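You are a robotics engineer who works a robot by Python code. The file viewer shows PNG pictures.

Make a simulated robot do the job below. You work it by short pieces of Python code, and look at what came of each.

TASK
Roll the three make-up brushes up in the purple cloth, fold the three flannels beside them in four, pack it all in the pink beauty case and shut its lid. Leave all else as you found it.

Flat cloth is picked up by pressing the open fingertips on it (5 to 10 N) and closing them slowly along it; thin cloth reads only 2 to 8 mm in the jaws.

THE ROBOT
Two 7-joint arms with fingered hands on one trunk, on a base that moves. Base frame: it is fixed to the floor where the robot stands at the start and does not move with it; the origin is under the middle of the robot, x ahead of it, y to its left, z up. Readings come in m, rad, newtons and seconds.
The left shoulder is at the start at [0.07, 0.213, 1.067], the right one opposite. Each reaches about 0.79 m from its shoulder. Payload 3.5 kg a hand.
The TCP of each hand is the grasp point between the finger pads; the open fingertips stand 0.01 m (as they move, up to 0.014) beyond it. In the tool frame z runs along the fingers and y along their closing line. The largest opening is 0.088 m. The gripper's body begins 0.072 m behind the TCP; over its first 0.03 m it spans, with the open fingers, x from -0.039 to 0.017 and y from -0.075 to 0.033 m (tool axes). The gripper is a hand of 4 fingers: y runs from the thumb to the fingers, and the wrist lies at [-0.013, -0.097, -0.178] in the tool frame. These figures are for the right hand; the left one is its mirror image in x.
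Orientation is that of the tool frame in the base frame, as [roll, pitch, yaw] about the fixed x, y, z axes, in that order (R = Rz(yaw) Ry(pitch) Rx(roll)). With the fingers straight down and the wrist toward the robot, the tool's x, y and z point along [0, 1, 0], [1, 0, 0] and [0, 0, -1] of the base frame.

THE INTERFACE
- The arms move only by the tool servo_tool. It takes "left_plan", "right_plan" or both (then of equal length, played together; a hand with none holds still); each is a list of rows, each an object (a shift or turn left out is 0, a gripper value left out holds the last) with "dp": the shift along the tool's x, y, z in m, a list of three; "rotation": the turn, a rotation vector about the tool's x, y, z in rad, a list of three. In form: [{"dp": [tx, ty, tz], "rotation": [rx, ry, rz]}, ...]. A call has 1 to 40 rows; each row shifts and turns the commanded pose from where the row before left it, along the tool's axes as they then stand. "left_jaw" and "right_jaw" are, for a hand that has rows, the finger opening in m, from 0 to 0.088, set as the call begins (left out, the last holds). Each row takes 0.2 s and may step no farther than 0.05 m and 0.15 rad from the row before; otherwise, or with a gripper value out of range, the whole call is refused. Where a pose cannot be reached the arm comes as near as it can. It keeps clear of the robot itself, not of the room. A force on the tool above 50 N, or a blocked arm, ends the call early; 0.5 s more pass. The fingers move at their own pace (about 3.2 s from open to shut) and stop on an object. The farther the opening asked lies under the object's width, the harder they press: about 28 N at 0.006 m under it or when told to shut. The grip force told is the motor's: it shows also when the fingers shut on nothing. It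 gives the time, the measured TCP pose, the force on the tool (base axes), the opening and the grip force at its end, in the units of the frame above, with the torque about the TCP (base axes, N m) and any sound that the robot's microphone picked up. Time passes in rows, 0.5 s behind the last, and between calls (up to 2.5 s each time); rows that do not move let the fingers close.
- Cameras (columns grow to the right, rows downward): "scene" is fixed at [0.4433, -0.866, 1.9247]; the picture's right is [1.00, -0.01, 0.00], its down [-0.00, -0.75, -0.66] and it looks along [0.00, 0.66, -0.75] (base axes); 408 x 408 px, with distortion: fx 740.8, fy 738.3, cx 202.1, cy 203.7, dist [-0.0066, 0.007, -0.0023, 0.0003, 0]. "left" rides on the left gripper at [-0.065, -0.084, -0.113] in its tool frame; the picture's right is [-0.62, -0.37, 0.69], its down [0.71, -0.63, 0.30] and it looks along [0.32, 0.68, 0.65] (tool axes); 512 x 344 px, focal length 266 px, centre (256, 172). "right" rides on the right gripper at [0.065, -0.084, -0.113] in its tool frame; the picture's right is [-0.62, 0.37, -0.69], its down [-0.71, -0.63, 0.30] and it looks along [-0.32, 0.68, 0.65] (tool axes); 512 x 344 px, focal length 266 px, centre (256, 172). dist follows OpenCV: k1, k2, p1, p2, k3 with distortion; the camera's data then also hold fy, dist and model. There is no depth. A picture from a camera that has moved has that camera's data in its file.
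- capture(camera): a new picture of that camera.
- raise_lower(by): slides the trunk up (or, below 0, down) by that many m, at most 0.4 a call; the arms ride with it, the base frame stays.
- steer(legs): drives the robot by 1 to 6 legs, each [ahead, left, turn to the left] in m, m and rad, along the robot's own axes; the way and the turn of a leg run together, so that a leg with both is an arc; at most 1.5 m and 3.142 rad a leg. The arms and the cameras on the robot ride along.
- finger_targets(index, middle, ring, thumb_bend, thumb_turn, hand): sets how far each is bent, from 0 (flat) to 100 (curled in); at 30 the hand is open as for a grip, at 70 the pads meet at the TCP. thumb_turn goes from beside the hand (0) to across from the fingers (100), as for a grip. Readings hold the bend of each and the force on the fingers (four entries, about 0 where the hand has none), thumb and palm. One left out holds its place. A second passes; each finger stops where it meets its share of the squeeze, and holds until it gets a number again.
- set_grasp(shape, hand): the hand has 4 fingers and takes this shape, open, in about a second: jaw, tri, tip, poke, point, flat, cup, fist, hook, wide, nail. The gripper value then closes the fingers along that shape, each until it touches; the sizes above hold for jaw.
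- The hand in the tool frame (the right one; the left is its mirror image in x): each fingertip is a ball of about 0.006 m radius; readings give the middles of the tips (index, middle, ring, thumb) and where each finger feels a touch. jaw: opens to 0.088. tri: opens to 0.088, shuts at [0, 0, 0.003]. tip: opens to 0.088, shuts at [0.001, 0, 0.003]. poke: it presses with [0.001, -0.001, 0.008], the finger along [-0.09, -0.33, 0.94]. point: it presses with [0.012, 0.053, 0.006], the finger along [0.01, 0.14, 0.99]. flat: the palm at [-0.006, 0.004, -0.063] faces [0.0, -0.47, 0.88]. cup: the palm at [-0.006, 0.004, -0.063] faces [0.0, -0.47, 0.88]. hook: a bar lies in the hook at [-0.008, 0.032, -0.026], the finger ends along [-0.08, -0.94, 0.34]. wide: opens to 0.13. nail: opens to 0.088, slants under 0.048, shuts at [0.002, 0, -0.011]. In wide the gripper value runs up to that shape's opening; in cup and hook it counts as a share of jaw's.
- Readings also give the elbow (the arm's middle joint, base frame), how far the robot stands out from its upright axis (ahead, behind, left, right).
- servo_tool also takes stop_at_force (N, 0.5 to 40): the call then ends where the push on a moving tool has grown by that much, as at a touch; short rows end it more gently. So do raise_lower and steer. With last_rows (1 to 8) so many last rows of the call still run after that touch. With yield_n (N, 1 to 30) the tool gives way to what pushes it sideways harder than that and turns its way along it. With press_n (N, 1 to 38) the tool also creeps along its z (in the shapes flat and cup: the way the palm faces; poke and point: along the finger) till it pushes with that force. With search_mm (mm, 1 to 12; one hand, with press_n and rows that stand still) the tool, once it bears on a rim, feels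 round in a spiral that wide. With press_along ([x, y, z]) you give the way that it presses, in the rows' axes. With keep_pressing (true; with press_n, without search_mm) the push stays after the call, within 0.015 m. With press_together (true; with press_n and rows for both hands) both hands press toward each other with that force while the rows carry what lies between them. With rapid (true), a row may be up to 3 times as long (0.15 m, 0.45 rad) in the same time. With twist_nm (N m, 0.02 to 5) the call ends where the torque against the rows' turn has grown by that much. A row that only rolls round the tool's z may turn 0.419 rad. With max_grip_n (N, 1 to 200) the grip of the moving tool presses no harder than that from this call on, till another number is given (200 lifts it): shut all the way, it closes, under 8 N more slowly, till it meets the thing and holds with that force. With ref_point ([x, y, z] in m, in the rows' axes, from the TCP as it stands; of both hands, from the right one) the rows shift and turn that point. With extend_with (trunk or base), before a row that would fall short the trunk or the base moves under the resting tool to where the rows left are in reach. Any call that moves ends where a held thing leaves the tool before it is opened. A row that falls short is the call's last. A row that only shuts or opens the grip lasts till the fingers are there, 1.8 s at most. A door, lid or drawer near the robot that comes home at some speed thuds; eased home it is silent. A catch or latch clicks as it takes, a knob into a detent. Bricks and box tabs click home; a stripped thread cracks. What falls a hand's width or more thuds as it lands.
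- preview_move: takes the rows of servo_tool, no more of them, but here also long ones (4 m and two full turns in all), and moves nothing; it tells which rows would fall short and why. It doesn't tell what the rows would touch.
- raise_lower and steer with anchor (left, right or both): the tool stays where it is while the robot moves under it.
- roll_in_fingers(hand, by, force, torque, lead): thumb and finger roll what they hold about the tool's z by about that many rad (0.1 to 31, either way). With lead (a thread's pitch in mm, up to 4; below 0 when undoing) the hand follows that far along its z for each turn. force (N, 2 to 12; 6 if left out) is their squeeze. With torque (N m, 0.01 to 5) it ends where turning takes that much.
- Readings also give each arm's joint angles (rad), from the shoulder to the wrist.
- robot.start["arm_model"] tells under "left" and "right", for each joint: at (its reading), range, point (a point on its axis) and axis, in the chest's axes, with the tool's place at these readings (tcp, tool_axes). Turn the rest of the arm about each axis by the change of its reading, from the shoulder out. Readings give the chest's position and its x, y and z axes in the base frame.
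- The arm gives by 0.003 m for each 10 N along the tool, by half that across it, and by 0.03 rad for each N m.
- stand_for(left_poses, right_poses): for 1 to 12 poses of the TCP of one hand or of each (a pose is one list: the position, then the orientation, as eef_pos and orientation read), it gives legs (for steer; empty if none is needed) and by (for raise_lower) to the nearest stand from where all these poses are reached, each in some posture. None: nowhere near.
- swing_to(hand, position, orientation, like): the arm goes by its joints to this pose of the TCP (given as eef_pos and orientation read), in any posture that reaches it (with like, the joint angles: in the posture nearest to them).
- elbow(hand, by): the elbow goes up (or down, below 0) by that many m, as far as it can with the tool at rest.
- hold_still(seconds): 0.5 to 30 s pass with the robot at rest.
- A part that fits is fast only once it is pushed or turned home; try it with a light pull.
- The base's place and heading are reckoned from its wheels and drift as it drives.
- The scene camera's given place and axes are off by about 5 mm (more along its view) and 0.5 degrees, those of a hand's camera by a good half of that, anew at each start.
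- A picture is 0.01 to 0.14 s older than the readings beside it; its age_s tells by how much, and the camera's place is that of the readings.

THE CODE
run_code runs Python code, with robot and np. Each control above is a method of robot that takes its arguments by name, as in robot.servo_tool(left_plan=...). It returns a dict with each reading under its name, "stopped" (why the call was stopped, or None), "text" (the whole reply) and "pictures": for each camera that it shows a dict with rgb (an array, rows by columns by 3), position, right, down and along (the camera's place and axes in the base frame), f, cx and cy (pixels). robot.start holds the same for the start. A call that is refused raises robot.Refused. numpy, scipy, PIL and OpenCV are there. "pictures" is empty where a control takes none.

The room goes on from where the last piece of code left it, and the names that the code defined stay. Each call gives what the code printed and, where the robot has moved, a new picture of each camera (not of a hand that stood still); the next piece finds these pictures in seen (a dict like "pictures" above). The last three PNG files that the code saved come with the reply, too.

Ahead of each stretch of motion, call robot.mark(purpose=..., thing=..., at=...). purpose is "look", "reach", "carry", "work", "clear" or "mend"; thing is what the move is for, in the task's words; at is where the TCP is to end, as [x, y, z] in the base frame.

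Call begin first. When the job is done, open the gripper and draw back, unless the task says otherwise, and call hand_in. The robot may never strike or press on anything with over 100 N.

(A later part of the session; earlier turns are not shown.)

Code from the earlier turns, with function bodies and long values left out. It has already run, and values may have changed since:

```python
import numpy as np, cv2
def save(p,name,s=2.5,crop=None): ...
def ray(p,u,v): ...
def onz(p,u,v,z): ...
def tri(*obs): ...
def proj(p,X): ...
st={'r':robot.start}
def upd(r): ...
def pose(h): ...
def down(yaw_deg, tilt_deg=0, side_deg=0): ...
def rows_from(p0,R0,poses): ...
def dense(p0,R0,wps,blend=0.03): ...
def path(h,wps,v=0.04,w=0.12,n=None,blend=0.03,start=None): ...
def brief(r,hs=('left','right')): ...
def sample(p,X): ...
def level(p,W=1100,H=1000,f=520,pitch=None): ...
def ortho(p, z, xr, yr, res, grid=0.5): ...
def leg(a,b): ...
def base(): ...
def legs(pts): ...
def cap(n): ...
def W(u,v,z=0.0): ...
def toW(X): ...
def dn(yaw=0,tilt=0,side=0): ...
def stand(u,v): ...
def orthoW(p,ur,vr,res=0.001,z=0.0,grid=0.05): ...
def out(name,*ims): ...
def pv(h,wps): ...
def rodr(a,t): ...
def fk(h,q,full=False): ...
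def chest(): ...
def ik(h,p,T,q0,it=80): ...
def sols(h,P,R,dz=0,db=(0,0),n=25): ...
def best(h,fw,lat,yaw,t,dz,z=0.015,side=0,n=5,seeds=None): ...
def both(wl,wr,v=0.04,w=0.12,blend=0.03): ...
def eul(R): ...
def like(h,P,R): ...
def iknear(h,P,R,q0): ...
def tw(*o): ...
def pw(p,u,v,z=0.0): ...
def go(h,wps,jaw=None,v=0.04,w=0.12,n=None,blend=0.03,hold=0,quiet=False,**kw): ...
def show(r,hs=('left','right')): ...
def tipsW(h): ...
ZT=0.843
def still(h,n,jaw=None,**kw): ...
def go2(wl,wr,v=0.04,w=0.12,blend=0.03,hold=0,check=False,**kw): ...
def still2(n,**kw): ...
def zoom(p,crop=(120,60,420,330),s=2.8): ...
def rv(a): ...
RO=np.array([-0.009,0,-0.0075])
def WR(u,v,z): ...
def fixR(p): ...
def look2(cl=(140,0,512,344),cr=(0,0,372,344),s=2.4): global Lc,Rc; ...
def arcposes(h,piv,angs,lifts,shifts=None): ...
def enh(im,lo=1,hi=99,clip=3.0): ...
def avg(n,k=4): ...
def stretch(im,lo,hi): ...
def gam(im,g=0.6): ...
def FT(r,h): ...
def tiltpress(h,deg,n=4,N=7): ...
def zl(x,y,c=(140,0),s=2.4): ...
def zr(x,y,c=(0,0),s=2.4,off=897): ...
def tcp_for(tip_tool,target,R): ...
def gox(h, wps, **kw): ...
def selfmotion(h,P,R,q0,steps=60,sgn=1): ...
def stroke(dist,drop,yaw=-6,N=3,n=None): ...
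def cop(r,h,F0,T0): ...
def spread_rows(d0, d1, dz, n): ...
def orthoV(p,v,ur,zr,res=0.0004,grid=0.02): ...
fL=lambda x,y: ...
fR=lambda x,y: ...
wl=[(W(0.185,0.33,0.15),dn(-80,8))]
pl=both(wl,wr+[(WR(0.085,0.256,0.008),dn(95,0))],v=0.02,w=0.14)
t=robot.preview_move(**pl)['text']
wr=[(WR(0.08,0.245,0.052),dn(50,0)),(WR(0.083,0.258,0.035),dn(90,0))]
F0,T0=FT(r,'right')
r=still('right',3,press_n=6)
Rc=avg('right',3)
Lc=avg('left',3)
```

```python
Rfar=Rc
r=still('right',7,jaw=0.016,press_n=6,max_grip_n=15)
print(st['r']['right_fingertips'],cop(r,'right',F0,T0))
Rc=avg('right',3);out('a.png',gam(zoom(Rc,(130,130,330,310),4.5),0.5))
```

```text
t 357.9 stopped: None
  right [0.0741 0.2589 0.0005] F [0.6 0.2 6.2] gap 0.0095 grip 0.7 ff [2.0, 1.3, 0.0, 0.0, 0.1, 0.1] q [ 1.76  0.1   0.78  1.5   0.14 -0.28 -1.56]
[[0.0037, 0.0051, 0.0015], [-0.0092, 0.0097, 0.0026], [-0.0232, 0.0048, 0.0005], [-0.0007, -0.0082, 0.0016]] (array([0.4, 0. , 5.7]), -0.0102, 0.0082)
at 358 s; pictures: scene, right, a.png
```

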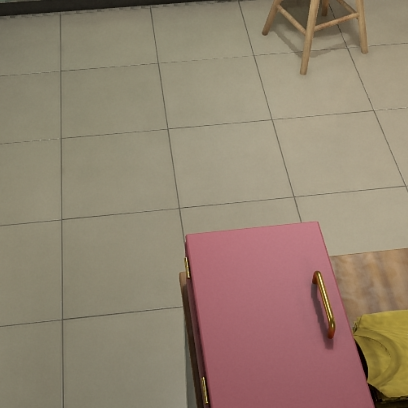

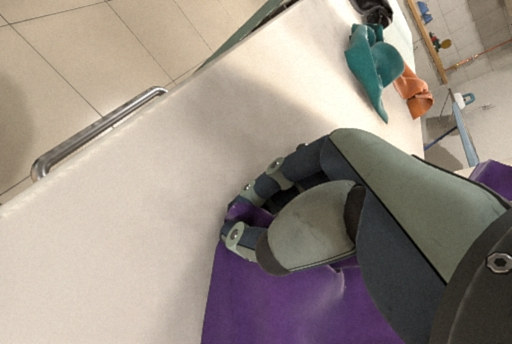

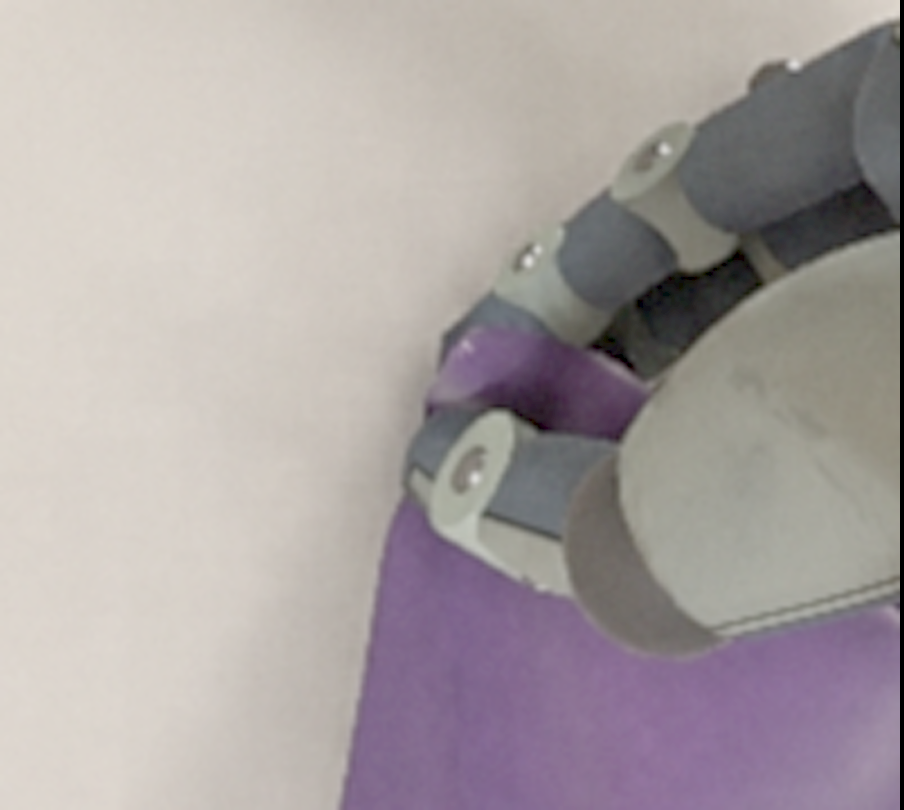

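```python
r=still('right',2,jaw=0.0,max_grip_n=15)
print(st['r']['right_fingertips'])
r=go('right',[(WR(0.086,0.25,0.035),dn(88,0)),(WR(0.10,0.225,0.07),dn(80,2))],v=0.012)
print(st['r']['right_fingertips'])
Rc=avg('right',3);Lc=avg('left',3);out('a.png',gam(zoom(Lc,(200,0,512,344),2.8),0.6),gam(zoom(Rc,(100,100,400,344),3.4),0.6))
```

```text
t 359.0 stopped: None
  right [0.0757 0.259  0.0004] F [1.9 0.5 7.1] gap 0.0043 grip 14.7 ff [6.5, 0.0, 0.0, 0.0, 0.0, 0.0] q [ 1.76  0.1   0.79  1.5   0.14 -0.28 -1.56]
[[0.0064, 0.0035, 0.0029], [-0.0088, 0.0061, 0.0018], [-0.0232, 0.0026, -0.0002], [0.0001, -0.0048, 0.0009]]
t 361.1 stopped: None
  right [0.0894 0.2243 0.06  ] F [ 0.3  0.4 -0.1] gap 0.0038 grip 14.6 ff [0.0, 0.0, 0.0, 0.0, 0.0, 0.1] q [ 1.91  0.26  0.81  1.68  0.18 -0.22 -1.41]
[[0.0034, 0.0053, 0.0025], [-0.0081, 0.0044, 0.0014], [-0.0232, 0.0005, 0.0018], [-0.0023, -0.0052, -0.0007]]
at 361 s; pictures: scene, right, a.png
```

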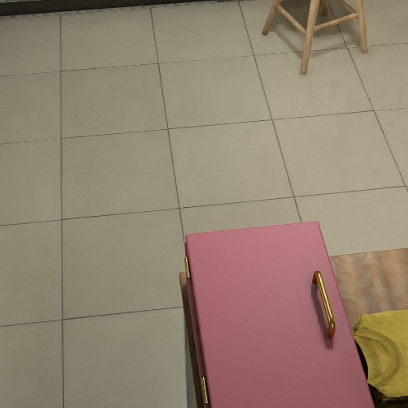

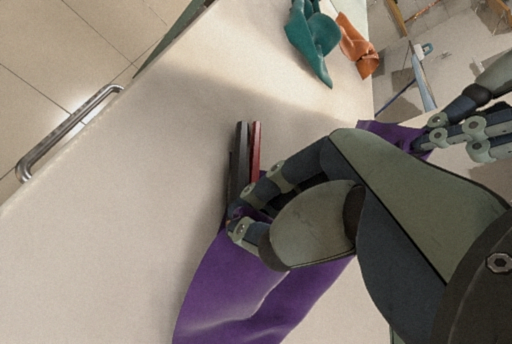

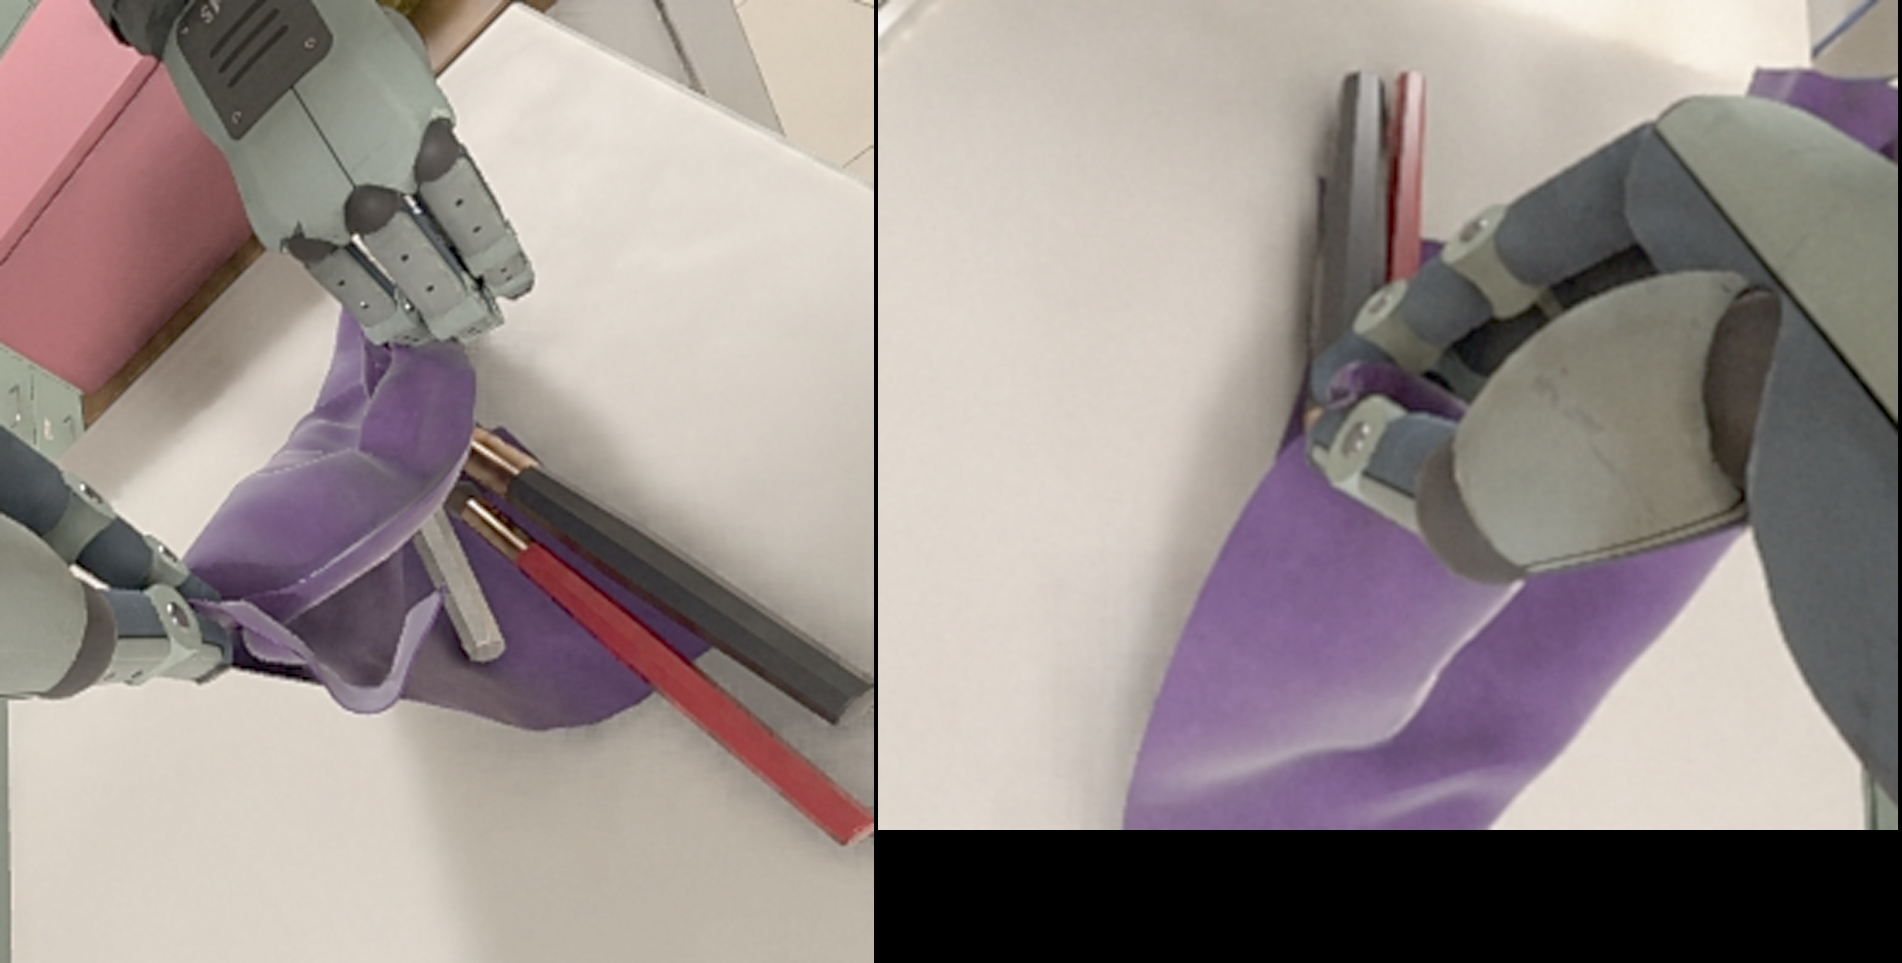

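```python
wl=[(W(0.21,0.33,0.145),dn(-55,12)),(W(0.265,0.325,0.12),dn(-25,25))]
wr=[(WR(0.15,0.15,0.15),dn(50,10)),(WR(0.30,0.115,0.15),dn(15,28))]
robot.mark(purpose='mend',thing='purple cloth',at=wr[-1][0].tolist())
r=go2(wl,wr,v=0.018,w=0.1,check=True)
Rc=avg('right',1);Rc=avg('right',3);Lc=avg('left',3);out('a.png',gam(zoom(Lc,(0,0,512,344),1.85),0.6),gam(zoom(Rc,(0,0,512,344),1.85),0.6))
```

```text
t 366.0 stopped: None
  left [0.2649 0.3249 0.1196] F [-0.2 -0.2 -0.9] gap 0.0 grip 3.4 ff [0.0, 0.0, 0.1, 0.0, 0.0, 0.0] q [ 1.74  0.72  1.05  1.61  0.16  0.33 -1.26]
  right [0.2902 0.1149 0.1419] F [0.6 0.5 0.1] gap 0.0032 grip 14.2 ff [0.1, 0.1, 0.0, 0.0, 0.0, 0.0] q [ 1.87  0.43  0.9   1.56  0.24  0.58 -0.86]
at 366 s; pictures: scene, right, left, a.png
```

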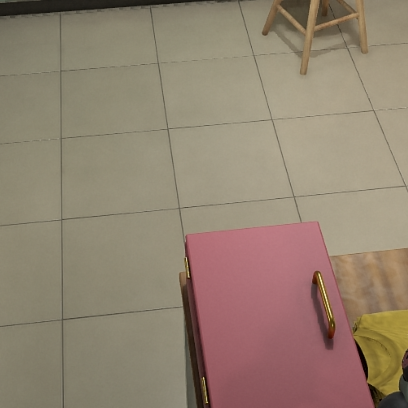

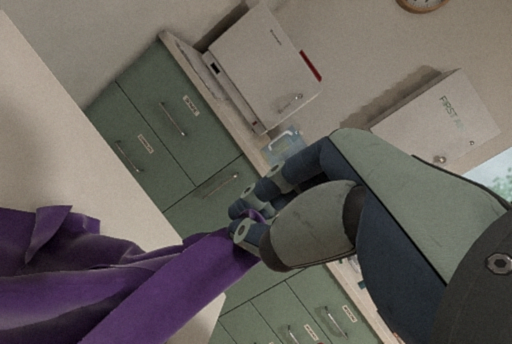

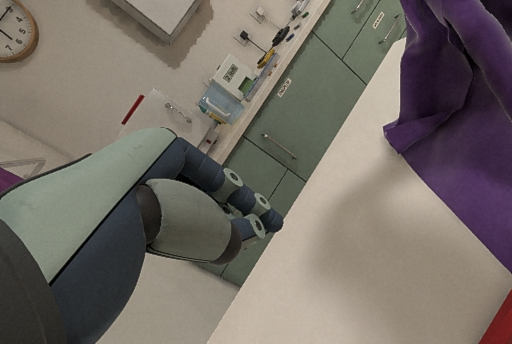

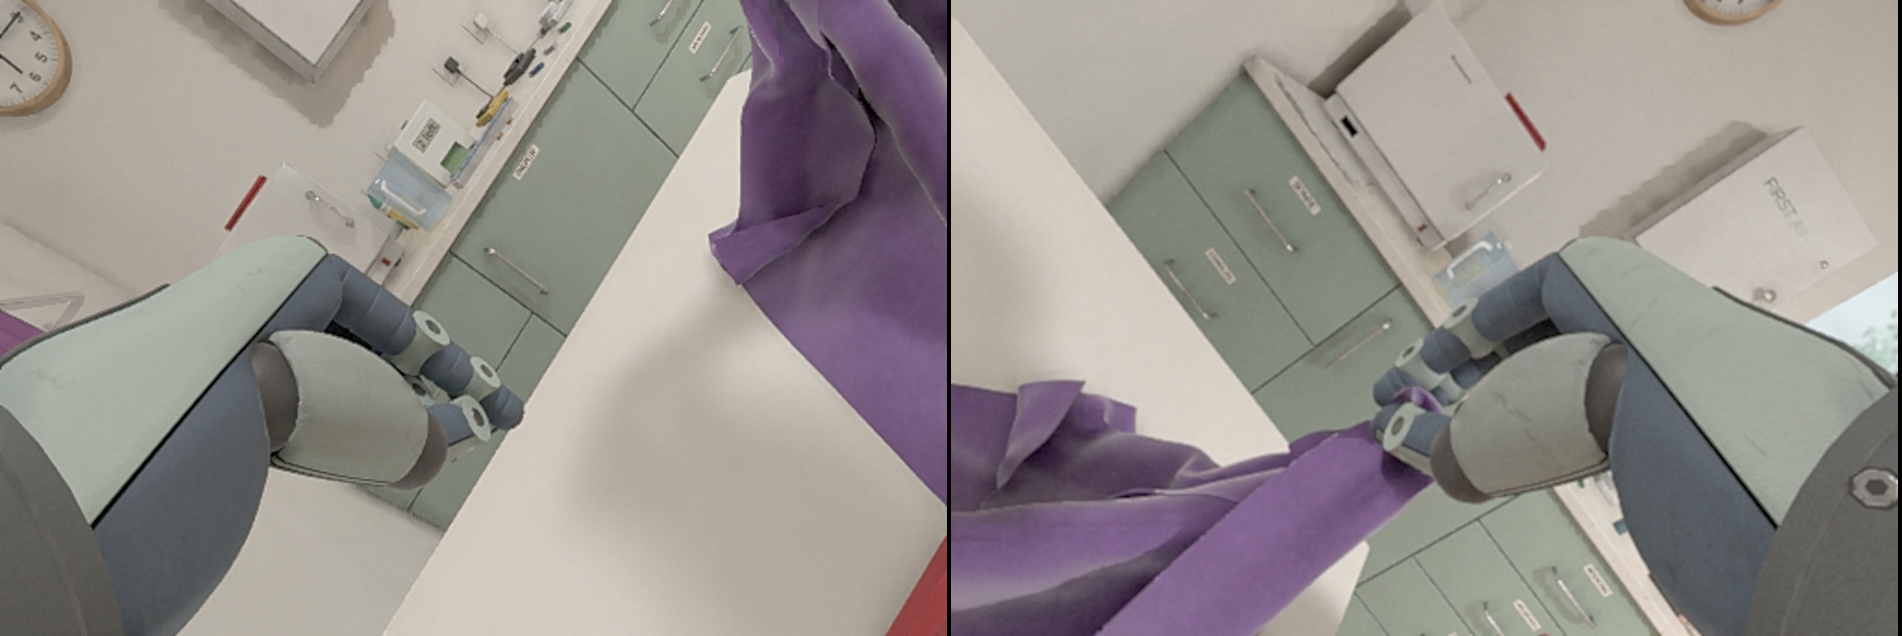

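```python
r=upd(robot.set_grasp(shape='jaw',hand='left'))
wl=[(W(0.21,0.39,0.15),dn(-55,8)),(W(0.19,0.43,0.16),dn(-80,-8))]
robot.mark(purpose='look',thing='purple cloth',at=wl[-1][0].tolist())
t=robot.preview_move(left_plan=path('left',wl,v=0.03,w=0.13))['text'];print(t[:300])
assert 'every row' in t
r=go('left',wl,v=0.03,w=0.13,jaw=0.045)
Lc=avg('left',4);out('a.png',gam(zoom(Lc,(100,0,450,300),2.9),0.6),gam(orthoW(Lc,(0.02,0.42),(0.0,0.44),0.0005,0.004,0.02)))
```

```text
every row is in reach
left fingertips at the last pose, as now bent (base frame): [[0.675, -0.808, 0.993], [0.659, -0.813, 0.992], [0.646, -0.816, 0.996], [0.697, -0.903, 1.009]]
t 370.1 stopped: None
  left [0.1899 0.4302 0.1594] F [-0.6 -0.4 -0.5] gap 0.0448 grip 0.0 ff [0.1, 0.0, 0.1, 0.0, 0.1, 0.1] q [ 2.11  0.53  0.62  1.2   0.5  -0.94 -1.92]
at 370 s; pictures: scene, left, a.png
```

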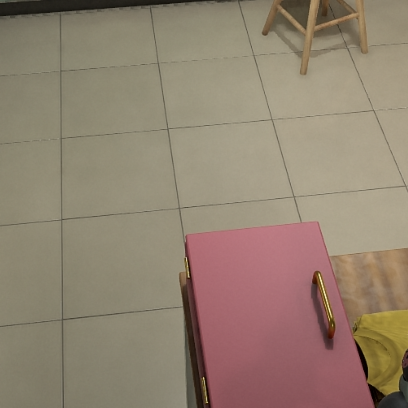

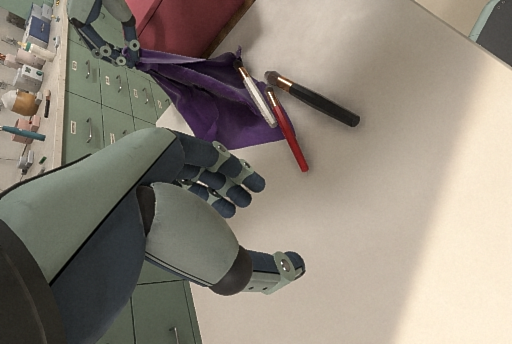

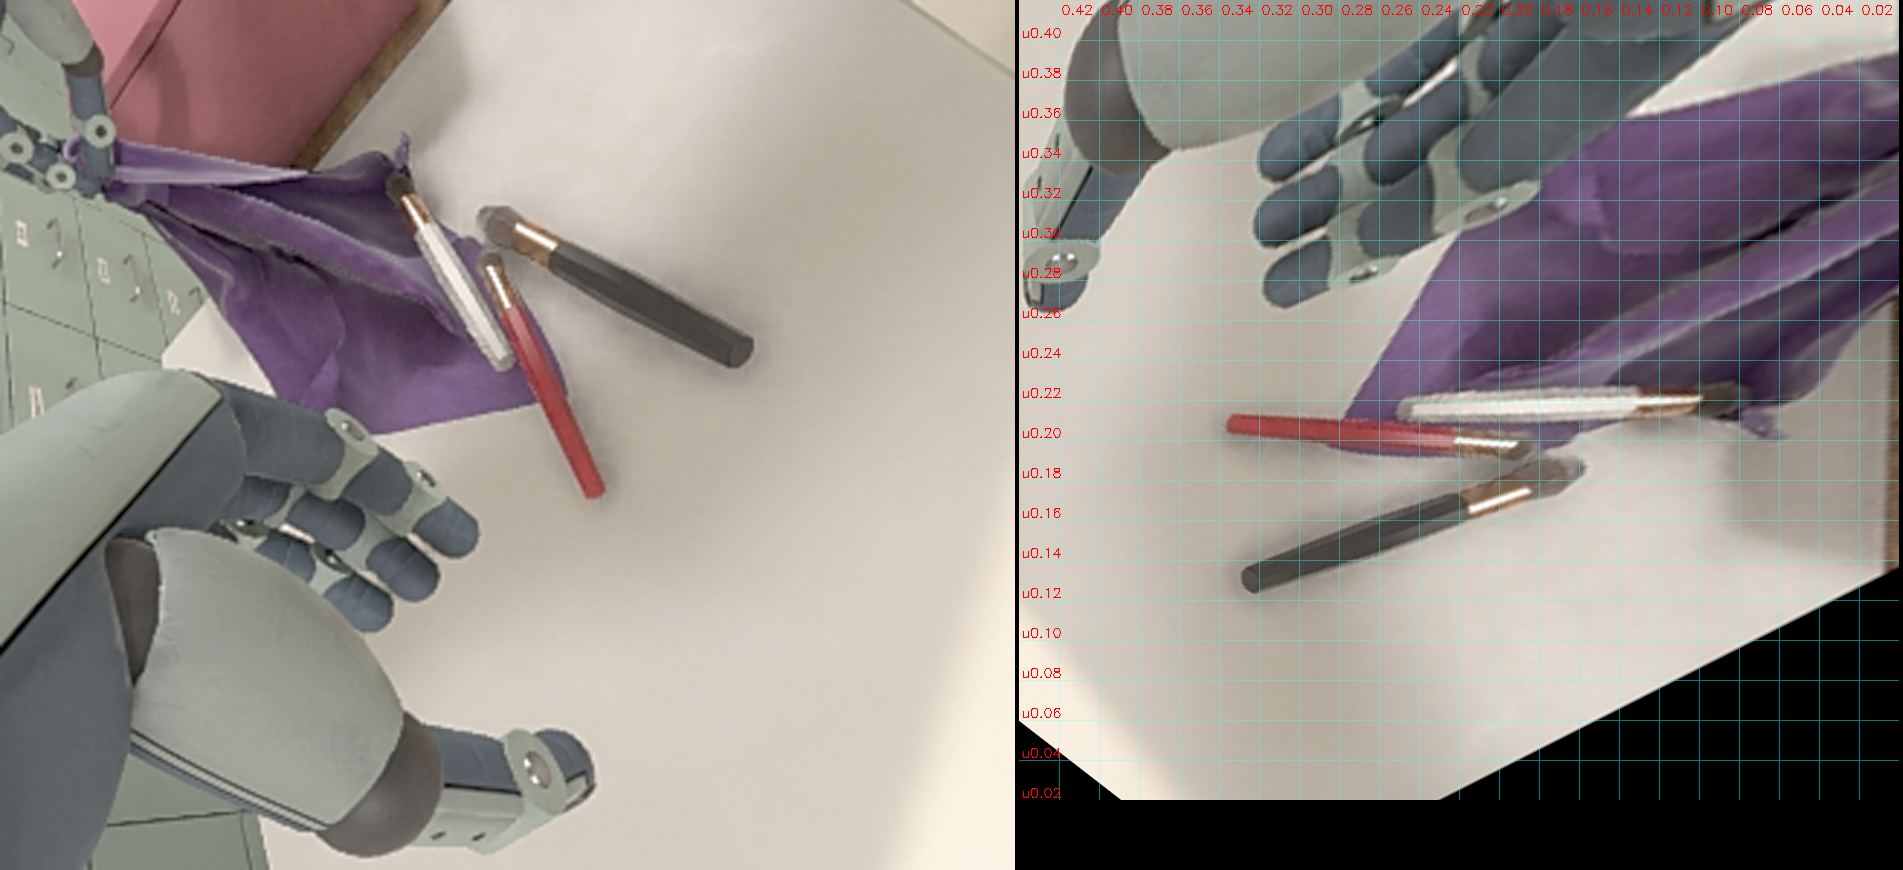

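```python
for px in [(345,56),(386,123),(365,92),(405,68),(353,26),(414,119),(432,103),(360,18),(385,28)]: print(px,pw(Rfar,*px))
out('a.png',gam(orthoW(Rfar,(-0.05,0.55),(0.3,1.1),0.001,0.0,0.05)),gam(zoom(Rfar,(320,0,460,140),5)))
```

```text
(345, 56) [ 0.1104  0.6369 -0.    ]
(386, 123) [ 0.2537  0.644  -0.    ]
(365, 92) [ 0.1781  0.6302 -0.    ]
(405, 68) [ 0.3513  1.1514 -0.    ]
(353, 26) [ 0.0995  0.7917 -0.    ]
(414, 119) [ 0.395   0.8843 -0.    ]
(432, 103) [ 0.6148  1.3702 -0.    ]
(360, 18) [ 0.1074  0.8928 -0.    ]
(385, 28) [ 0.2098  1.1632 -0.    ]
at 370 s; pictures: a.png
```

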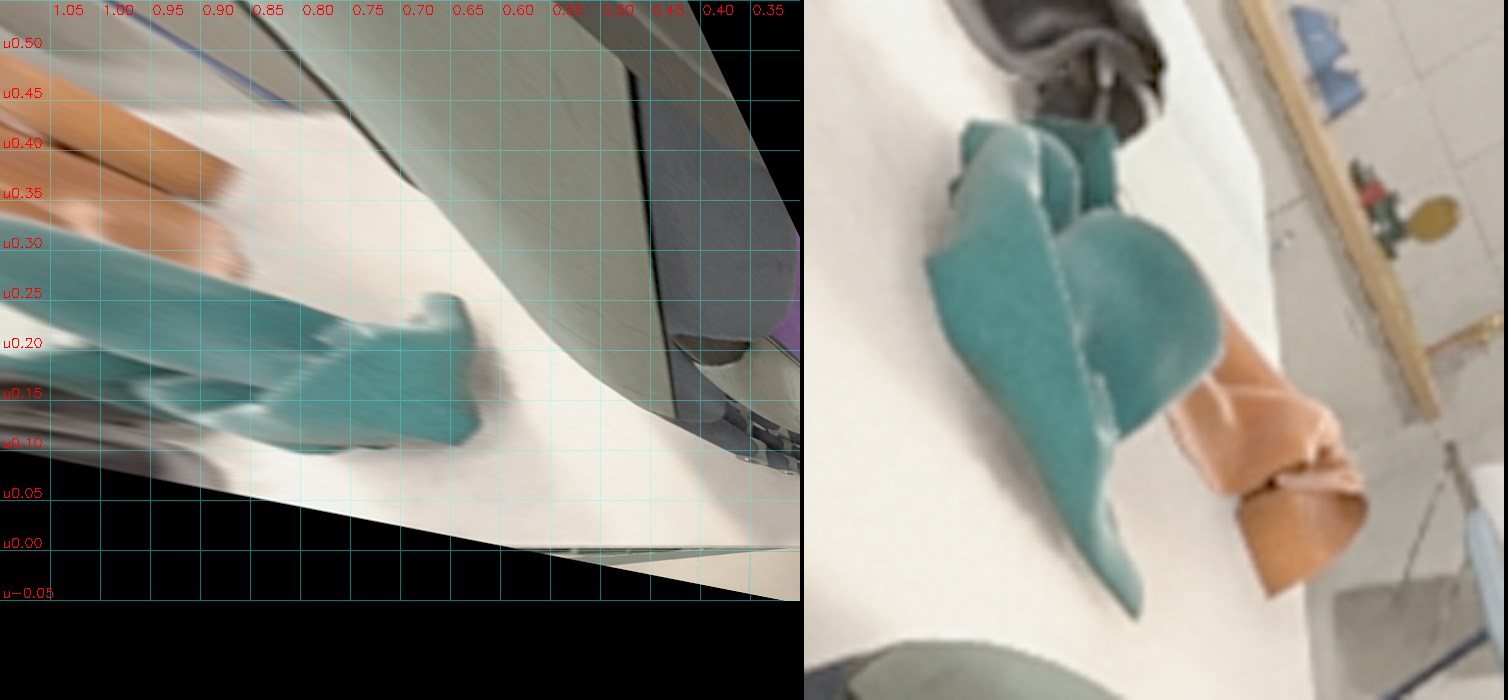

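```python
wr=[(WR(0.315,0.125,0.20),dn(12,35)),(WR(0.335,0.135,0.225),dn(10,42))]
t=robot.preview_move(right_plan=path('right',wr,v=0.01,w=0.06))['text'];print(t[:300])
assert 'every row' in t
robot.mark(purpose='mend',thing='purple cloth',at=wr[-1][0].tolist())
r=go('right',wr,v=0.01,w=0.06)
Lc=avg('left',1);Lc=avg('left',4);out('a.png',gam(zoom(Lc,(50,0,400,300),2.9),0.6),gam(orthoW(Lc,(0.02,0.42),(0.0,0.44),0.0005,0.004,0.02)))
```

```text
every row is in reach
right fingertips at the last pose, as now bent (base frame): [[0.506, -0.584, 1.062], [0.501, -0.573, 1.063], [0.504, -0.557, 1.062], [0.513, -0.576, 1.058]]
t 372.8 stopped: None
  right [0.3255 0.1354 0.218 ] F [ 0.3  0.6 -0.2] gap 0.0032 grip 14.8 ff [0.0, 0.1, 0.0, 0.0, 0.1, 0.0] q [ 1.92  0.36  0.92  1.5   0.18  0.74 -0.84]
at 374 s; pictures: scene, right, a.png
```

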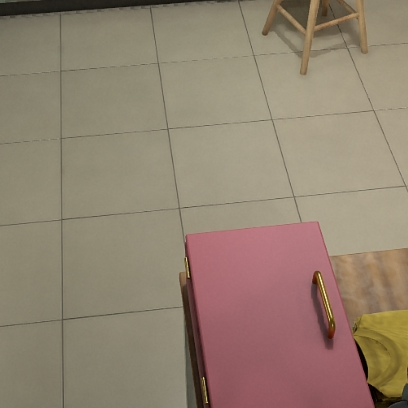

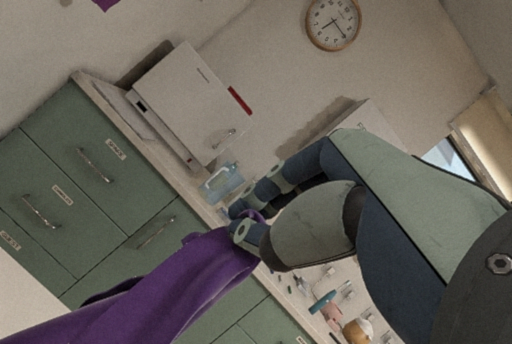

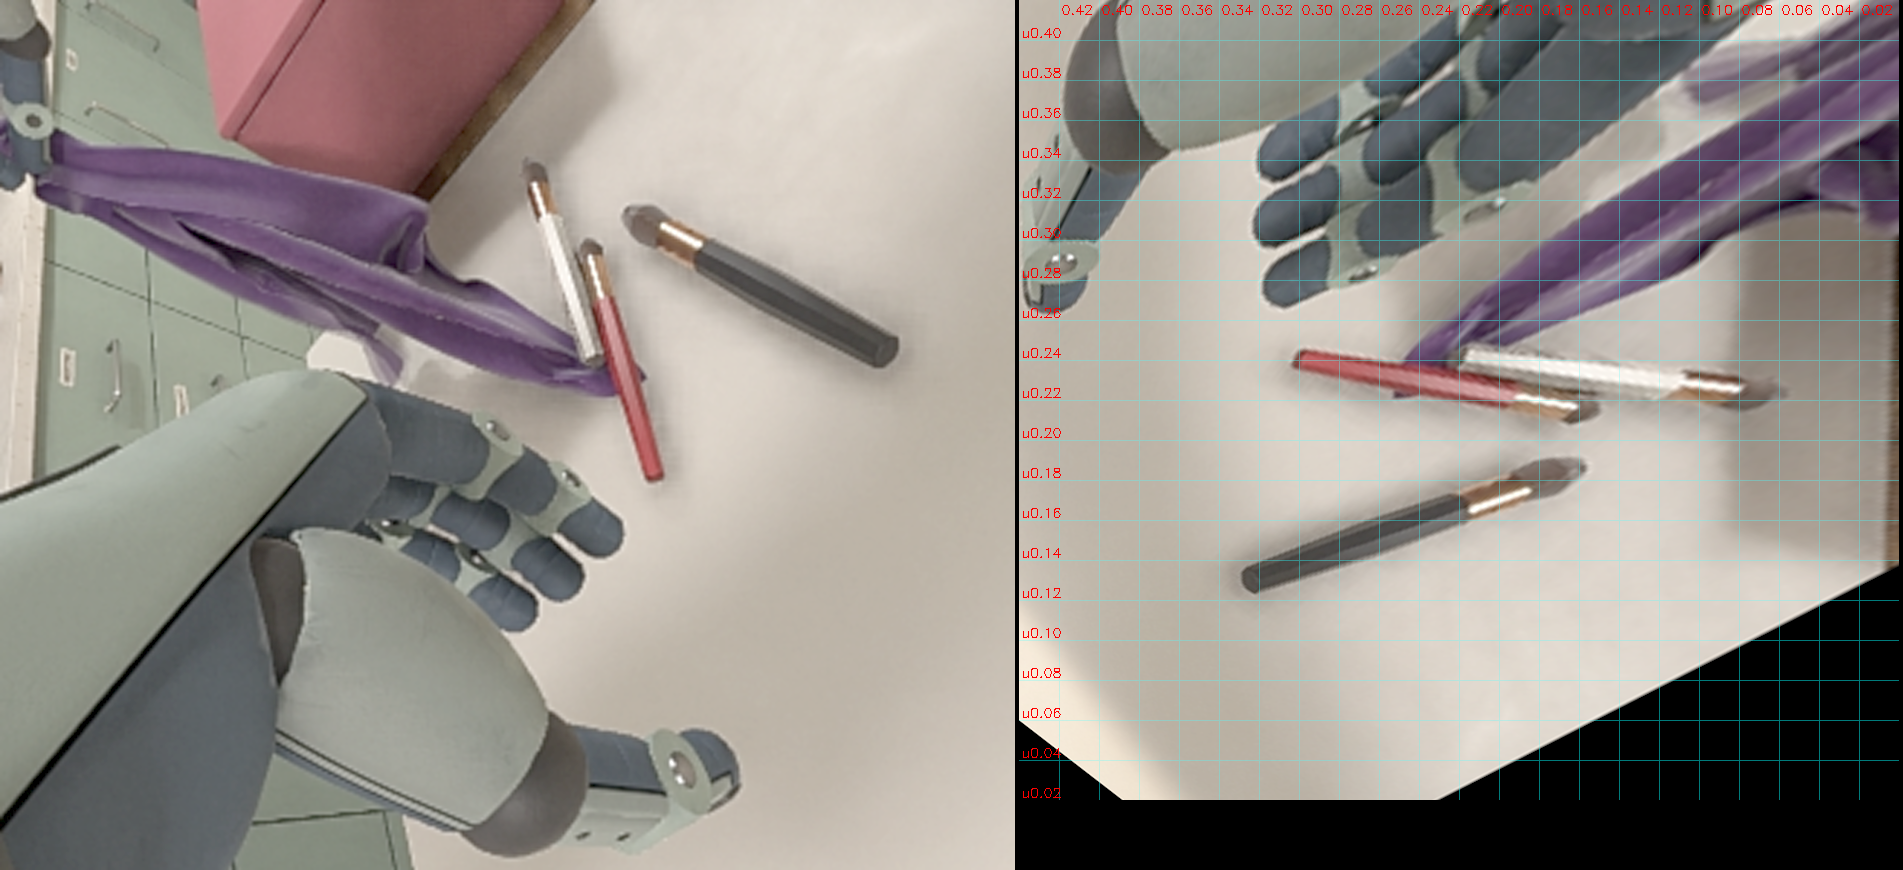

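```python
wr=[(WR(0.335,0.145,0.28),dn(10,50)),(WR(0.29,0.165,0.325),dn(12,52))]
t=robot.preview_move(right_plan=path('right',wr,v=0.012,w=0.06))['text'];print(t[:300])
assert 'every row' in t
robot.mark(purpose='mend',thing='purple cloth',at=wr[-1][0].tolist())
r=go('right',wr,v=0.012,w=0.06)
Lb=avg('left',1);Lb=avg('left',4)
out('a.png',gam(zoom(Lb,(0,0,400,300),2.6),0.6),gam(orthoW(Lb,(0.02,0.42),(0.0,0.44),0.0005,0.007,0.02)))
print(legs([stand(-0.378,0.43)]),base())
```

```text
every row is in reach
right fingertips at the last pose, as now bent (base frame): [[0.555, -0.608, 1.162], [0.55, -0.597, 1.164], [0.553, -0.581, 1.161], [0.561, -0.599, 1.156]]
t 377.3 stopped: None
  right [0.281  0.1647 0.3174] F [0.2 0.8 0.2] gap 0.0032 grip 15.0 ff [0.0, 0.0, 0.0, 0.0, 0.0, 0.1] q [ 2.06  0.42  1.02  1.74  0.21  0.94 -0.86]
[[0.010967196927443268, 0.2387311202184115, 0.0010710525537982463]] [ 1.227 -0.546 -3.017]
at 378 s; pictures: scene, right, a.png
```

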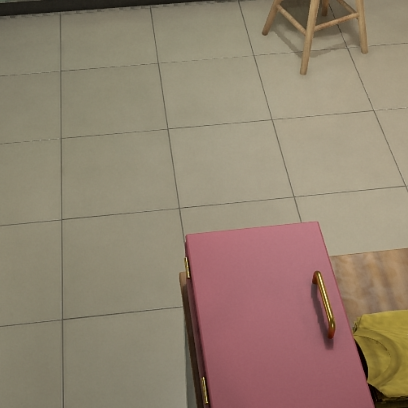

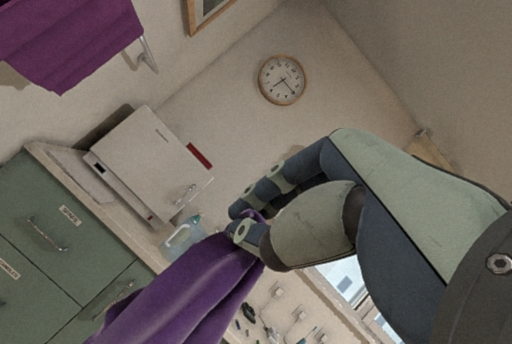

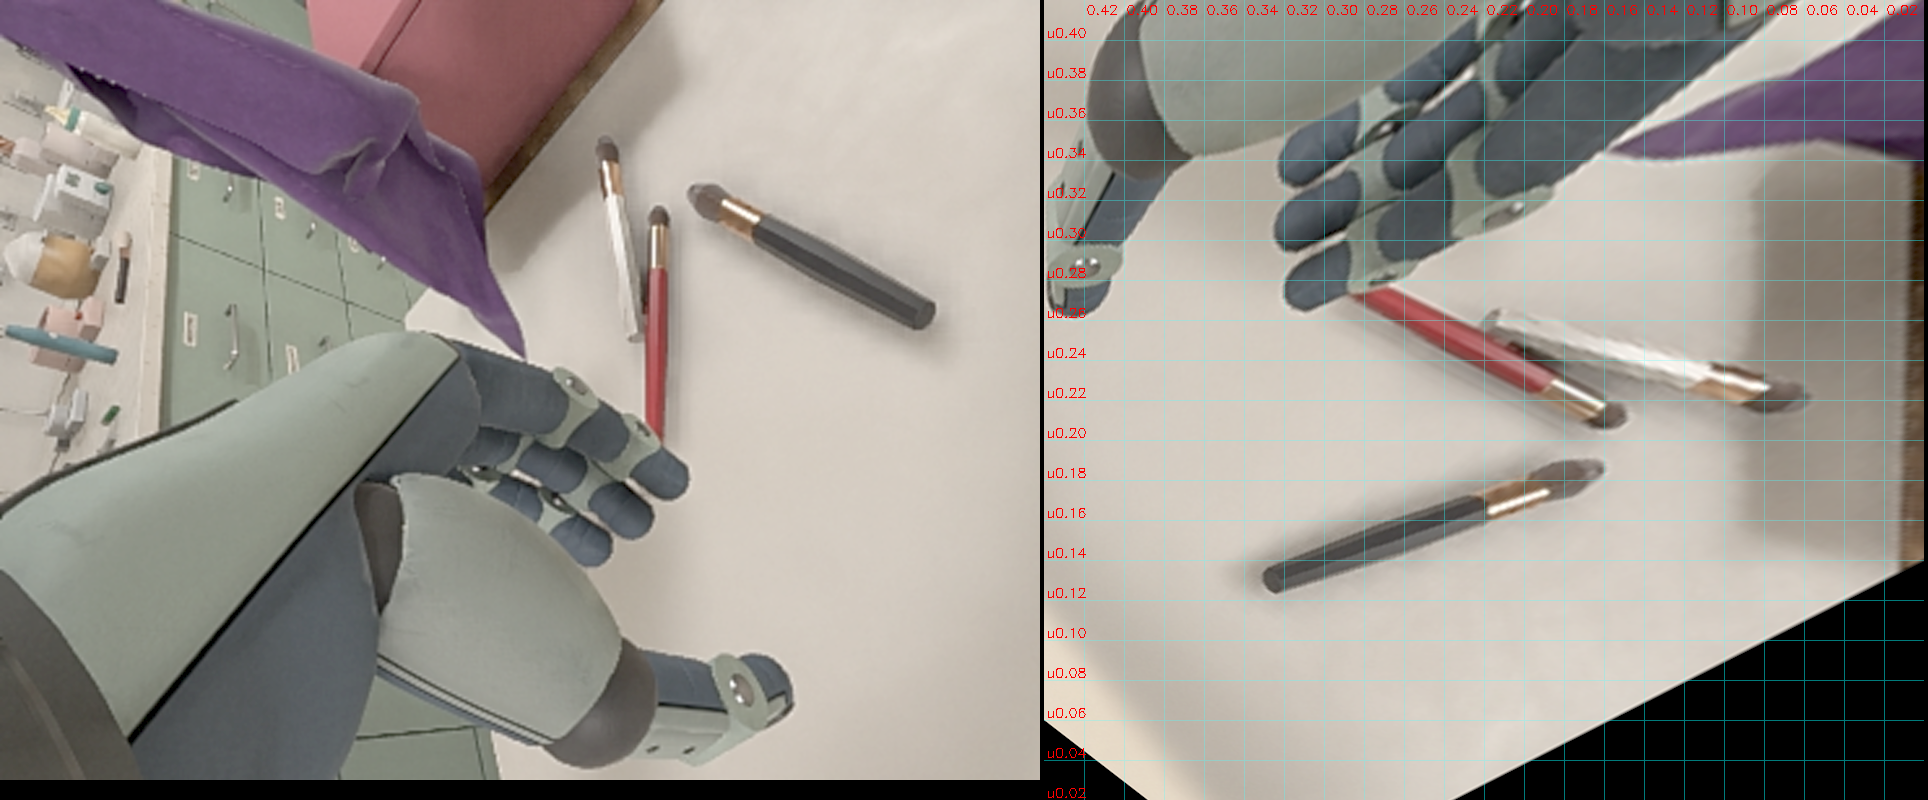

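```python
robot.mark(purpose='mend',thing='purple cloth',at=WR(0.30,0.404,0.325).tolist())
r=upd(robot.steer(legs=[[0.011,0.239,0.001]]));brief(r);print(toW(np.r_[base()[:2],ZT]))
Lc=avg('left',1);Lc=avg('left',1);Lc=avg('left',3);out('a.png',gam(zoom(Lc,(0,0,512,344),2.6),0.6))
```

```text
t 380.1 stopped: None base [1.2427, -0.7852, -3.01] trunk [-0.748, 0.092]
  left [0.7018, -1.0957, 1.0022] [-3.006, -0.002, -2.838] F [0.6, 0.4, -0.6] gap 0.0448 grip 0.0 ff [0.1, 0.0, 0.0, 0.0, 0.1, 0.0] q [2.112, 0.532, 0.623, 1.197, 0.499, -0.942, -1.918]
  right [0.5775, -0.8444, 1.1604] [2.225, 0.0, -1.234] F [-1.0, -0.4, 0.1] gap 0.0032 grip 15.1 ff [0.1, 0.0, 0.0, 0.0, 0.0, 0.0] q [2.065, 0.419, 1.012, 1.744, 0.192, 0.946, -0.866]
[-0.3747  0.4306 -0.    ]
at 381 s; pictures: scene, right, left, a.png
```

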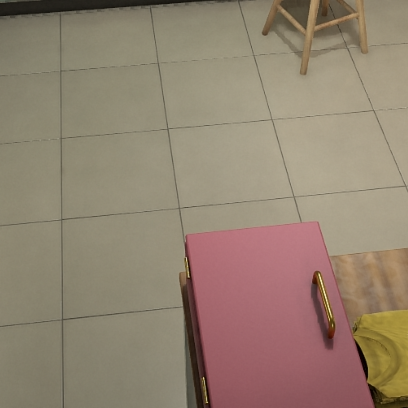

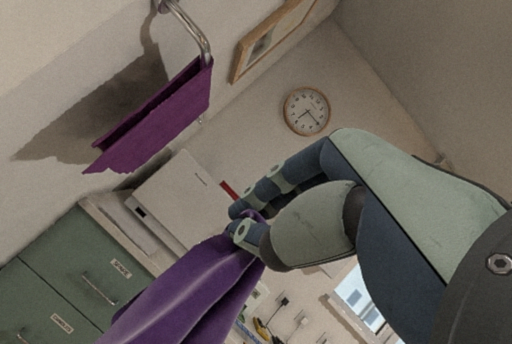

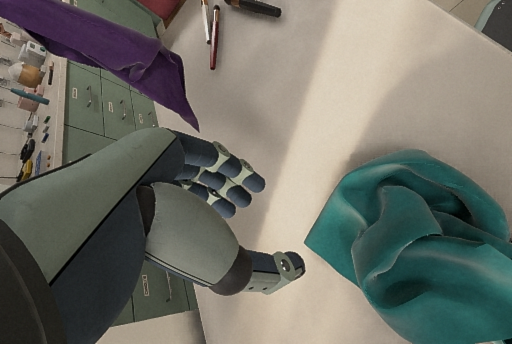

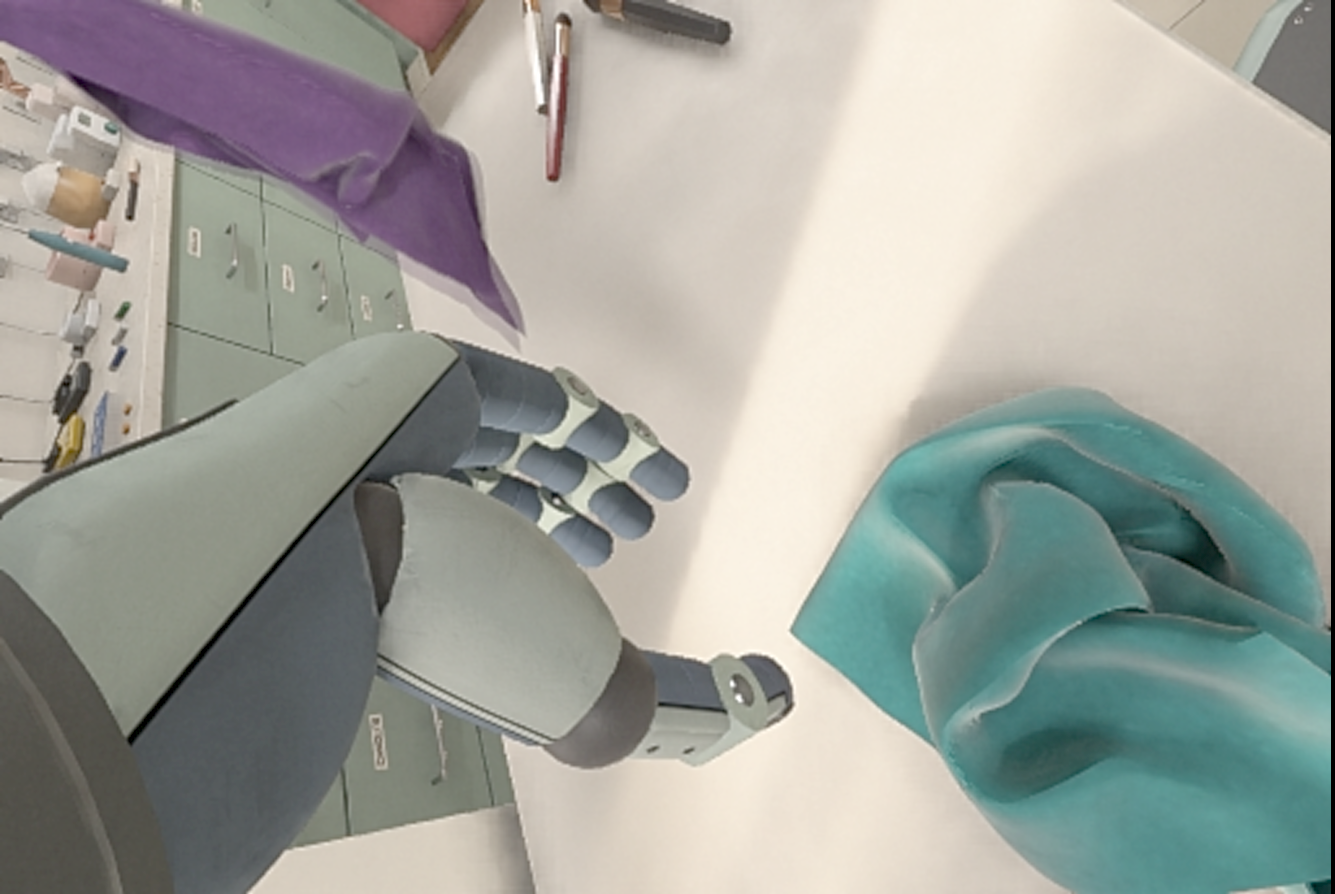

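```python
wr=[(WR(0.21,0.47,0.31),dn(25,52)),(WR(0.175,0.485,0.285),dn(28,50)),(WR(0.19,0.44,0.25),dn(22,46)),(WR(0.215,0.375,0.205),dn(15,40))]
t=robot.preview_move(right_plan=path('right',wr,v=0.018,w=0.06))['text'];print(t[:300])
assert 'every row' in t
robot.mark(purpose='mend',thing='purple cloth',at=wr[-1][0].tolist())
r=go('right',wr,v=0.018,w=0.06)
Lc=avg('left',1);Lc=avg('left',3);out('a.png',gam(zoom(Lc,(50,0,400,260),2.9),0.6),gam(orthoW(Lc,(0.05,0.33),(0.25,0.65),0.0005,0.002,0.02)))
```

```text
every row is in reach
right fingertips at the last pose, as now bent (base frame): [[0.655, -0.807, 1.042], [0.65, -0.797, 1.043], [0.652, -0.78, 1.042], [0.662, -0.798, 1.037]]
t 387.6 stopped: None
  right [0.2058 0.3745 0.1968] F [0.5 0.4 0.3] gap 0.0032 grip 14.9 ff [0.0, 0.0, 0.0, 0.0, 0.1, 0.0] q [ 2.03  0.54  0.83  2.07  0.09  1.04 -0.9 ]
at 388 s; pictures: scene, right, a.png
```

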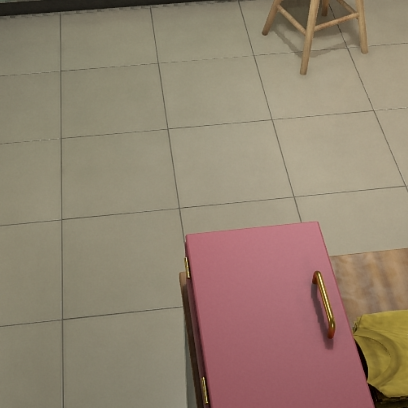

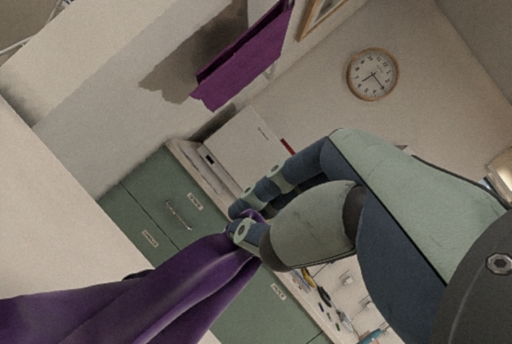

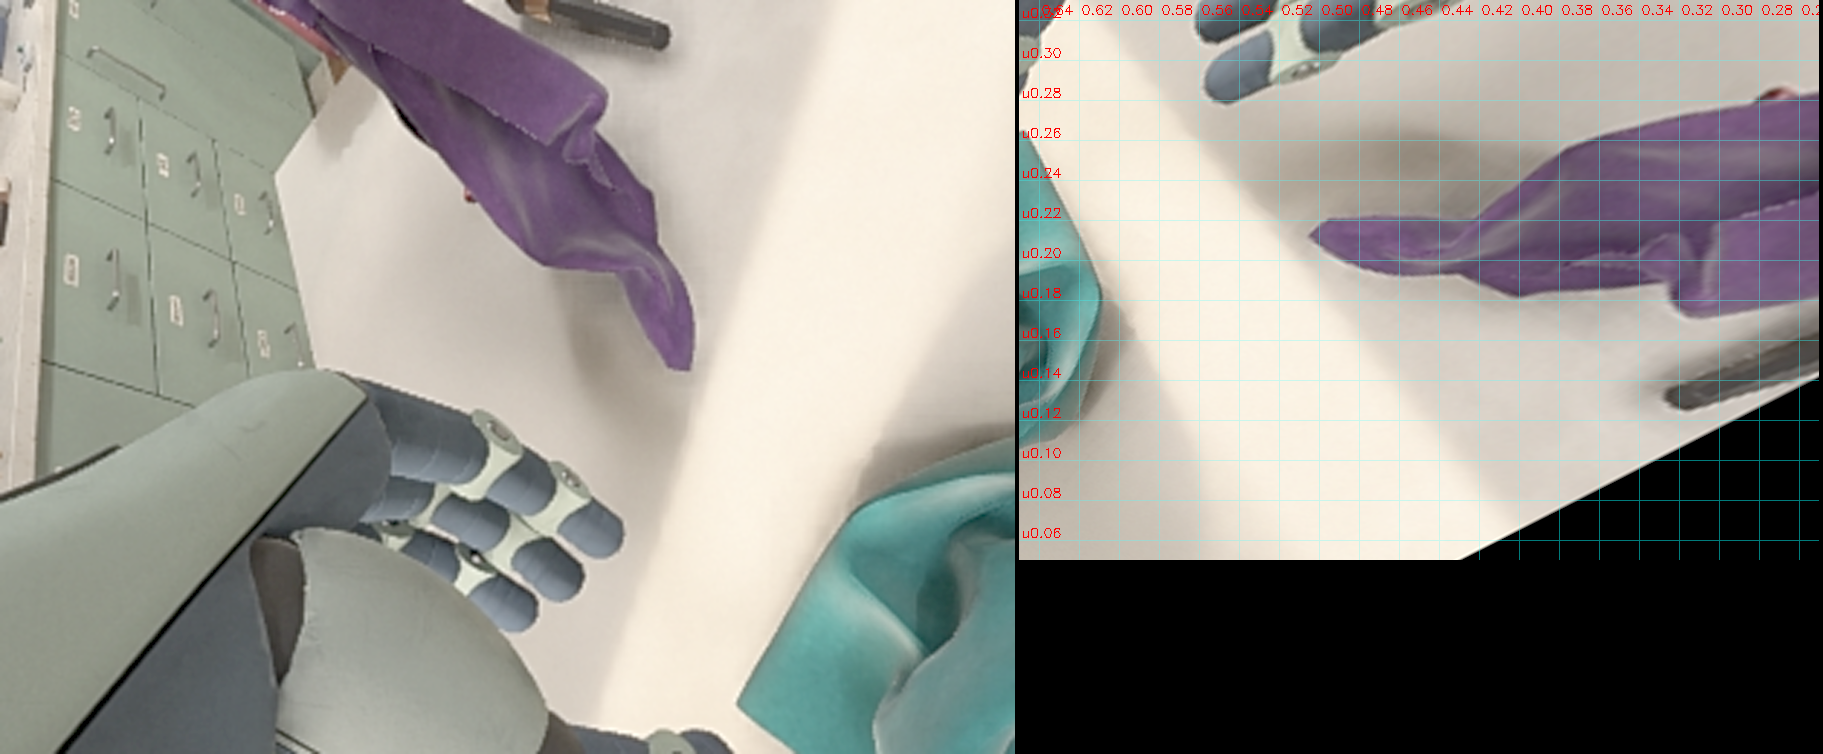

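```python
wl=[(W(0.195,0.58,0.13),dn(-55,-3)),(W(0.205,0.50,0.07),dn(-28,0)),(W(0.207,0.482,0.035),dn(-20,0.5))]
t=robot.preview_move(left_plan=path('left',wl+[(W(0.207,0.482,0.008),dn(-20,0.5))],v=0.03,w=0.12))['text'];print(t[:300])
assert 'every row' in t
robot.mark(purpose='mend',thing='purple cloth',at=W(0.207,0.482,0.009).tolist())
r=go('left',wl,v=0.03,w=0.12,jaw=0.045)
print(tipsW('left'))
Lc=avg('left',3);out('a.png',gam(zoom(Lc,(150,40,450,320),3.0),0.6),gam(orthoW(Lc,(0.12,0.30),(0.36,0.58),0.0003,0.004,0.02)))
```

```text
every row is in reach
left fingertips at the last pose, as now bent (base frame): [[0.646, -0.899, 0.847], [0.643, -0.914, 0.848], [0.639, -0.926, 0.851], [0.7, -0.916, 0.849]]
t 391.0 stopped: None
  left [0.2077 0.4837 0.035 ] F [-0.4 -0.5 -0.7] gap 0.0448 grip 0.1 ff [0.0, 0.0, 0.0, 0.0, 0.1, 0.0] q [ 1.78  0.31  0.96  1.53  0.61  0.29 -0.72]
[[0.2319 0.4701 0.0311]
 [0.2379 0.4842 0.0323]
 [0.2429 0.4947 0.0344]
 [0.1803 0.4929 0.0333]]
at 391 s; pictures: scene, left, a.png
```

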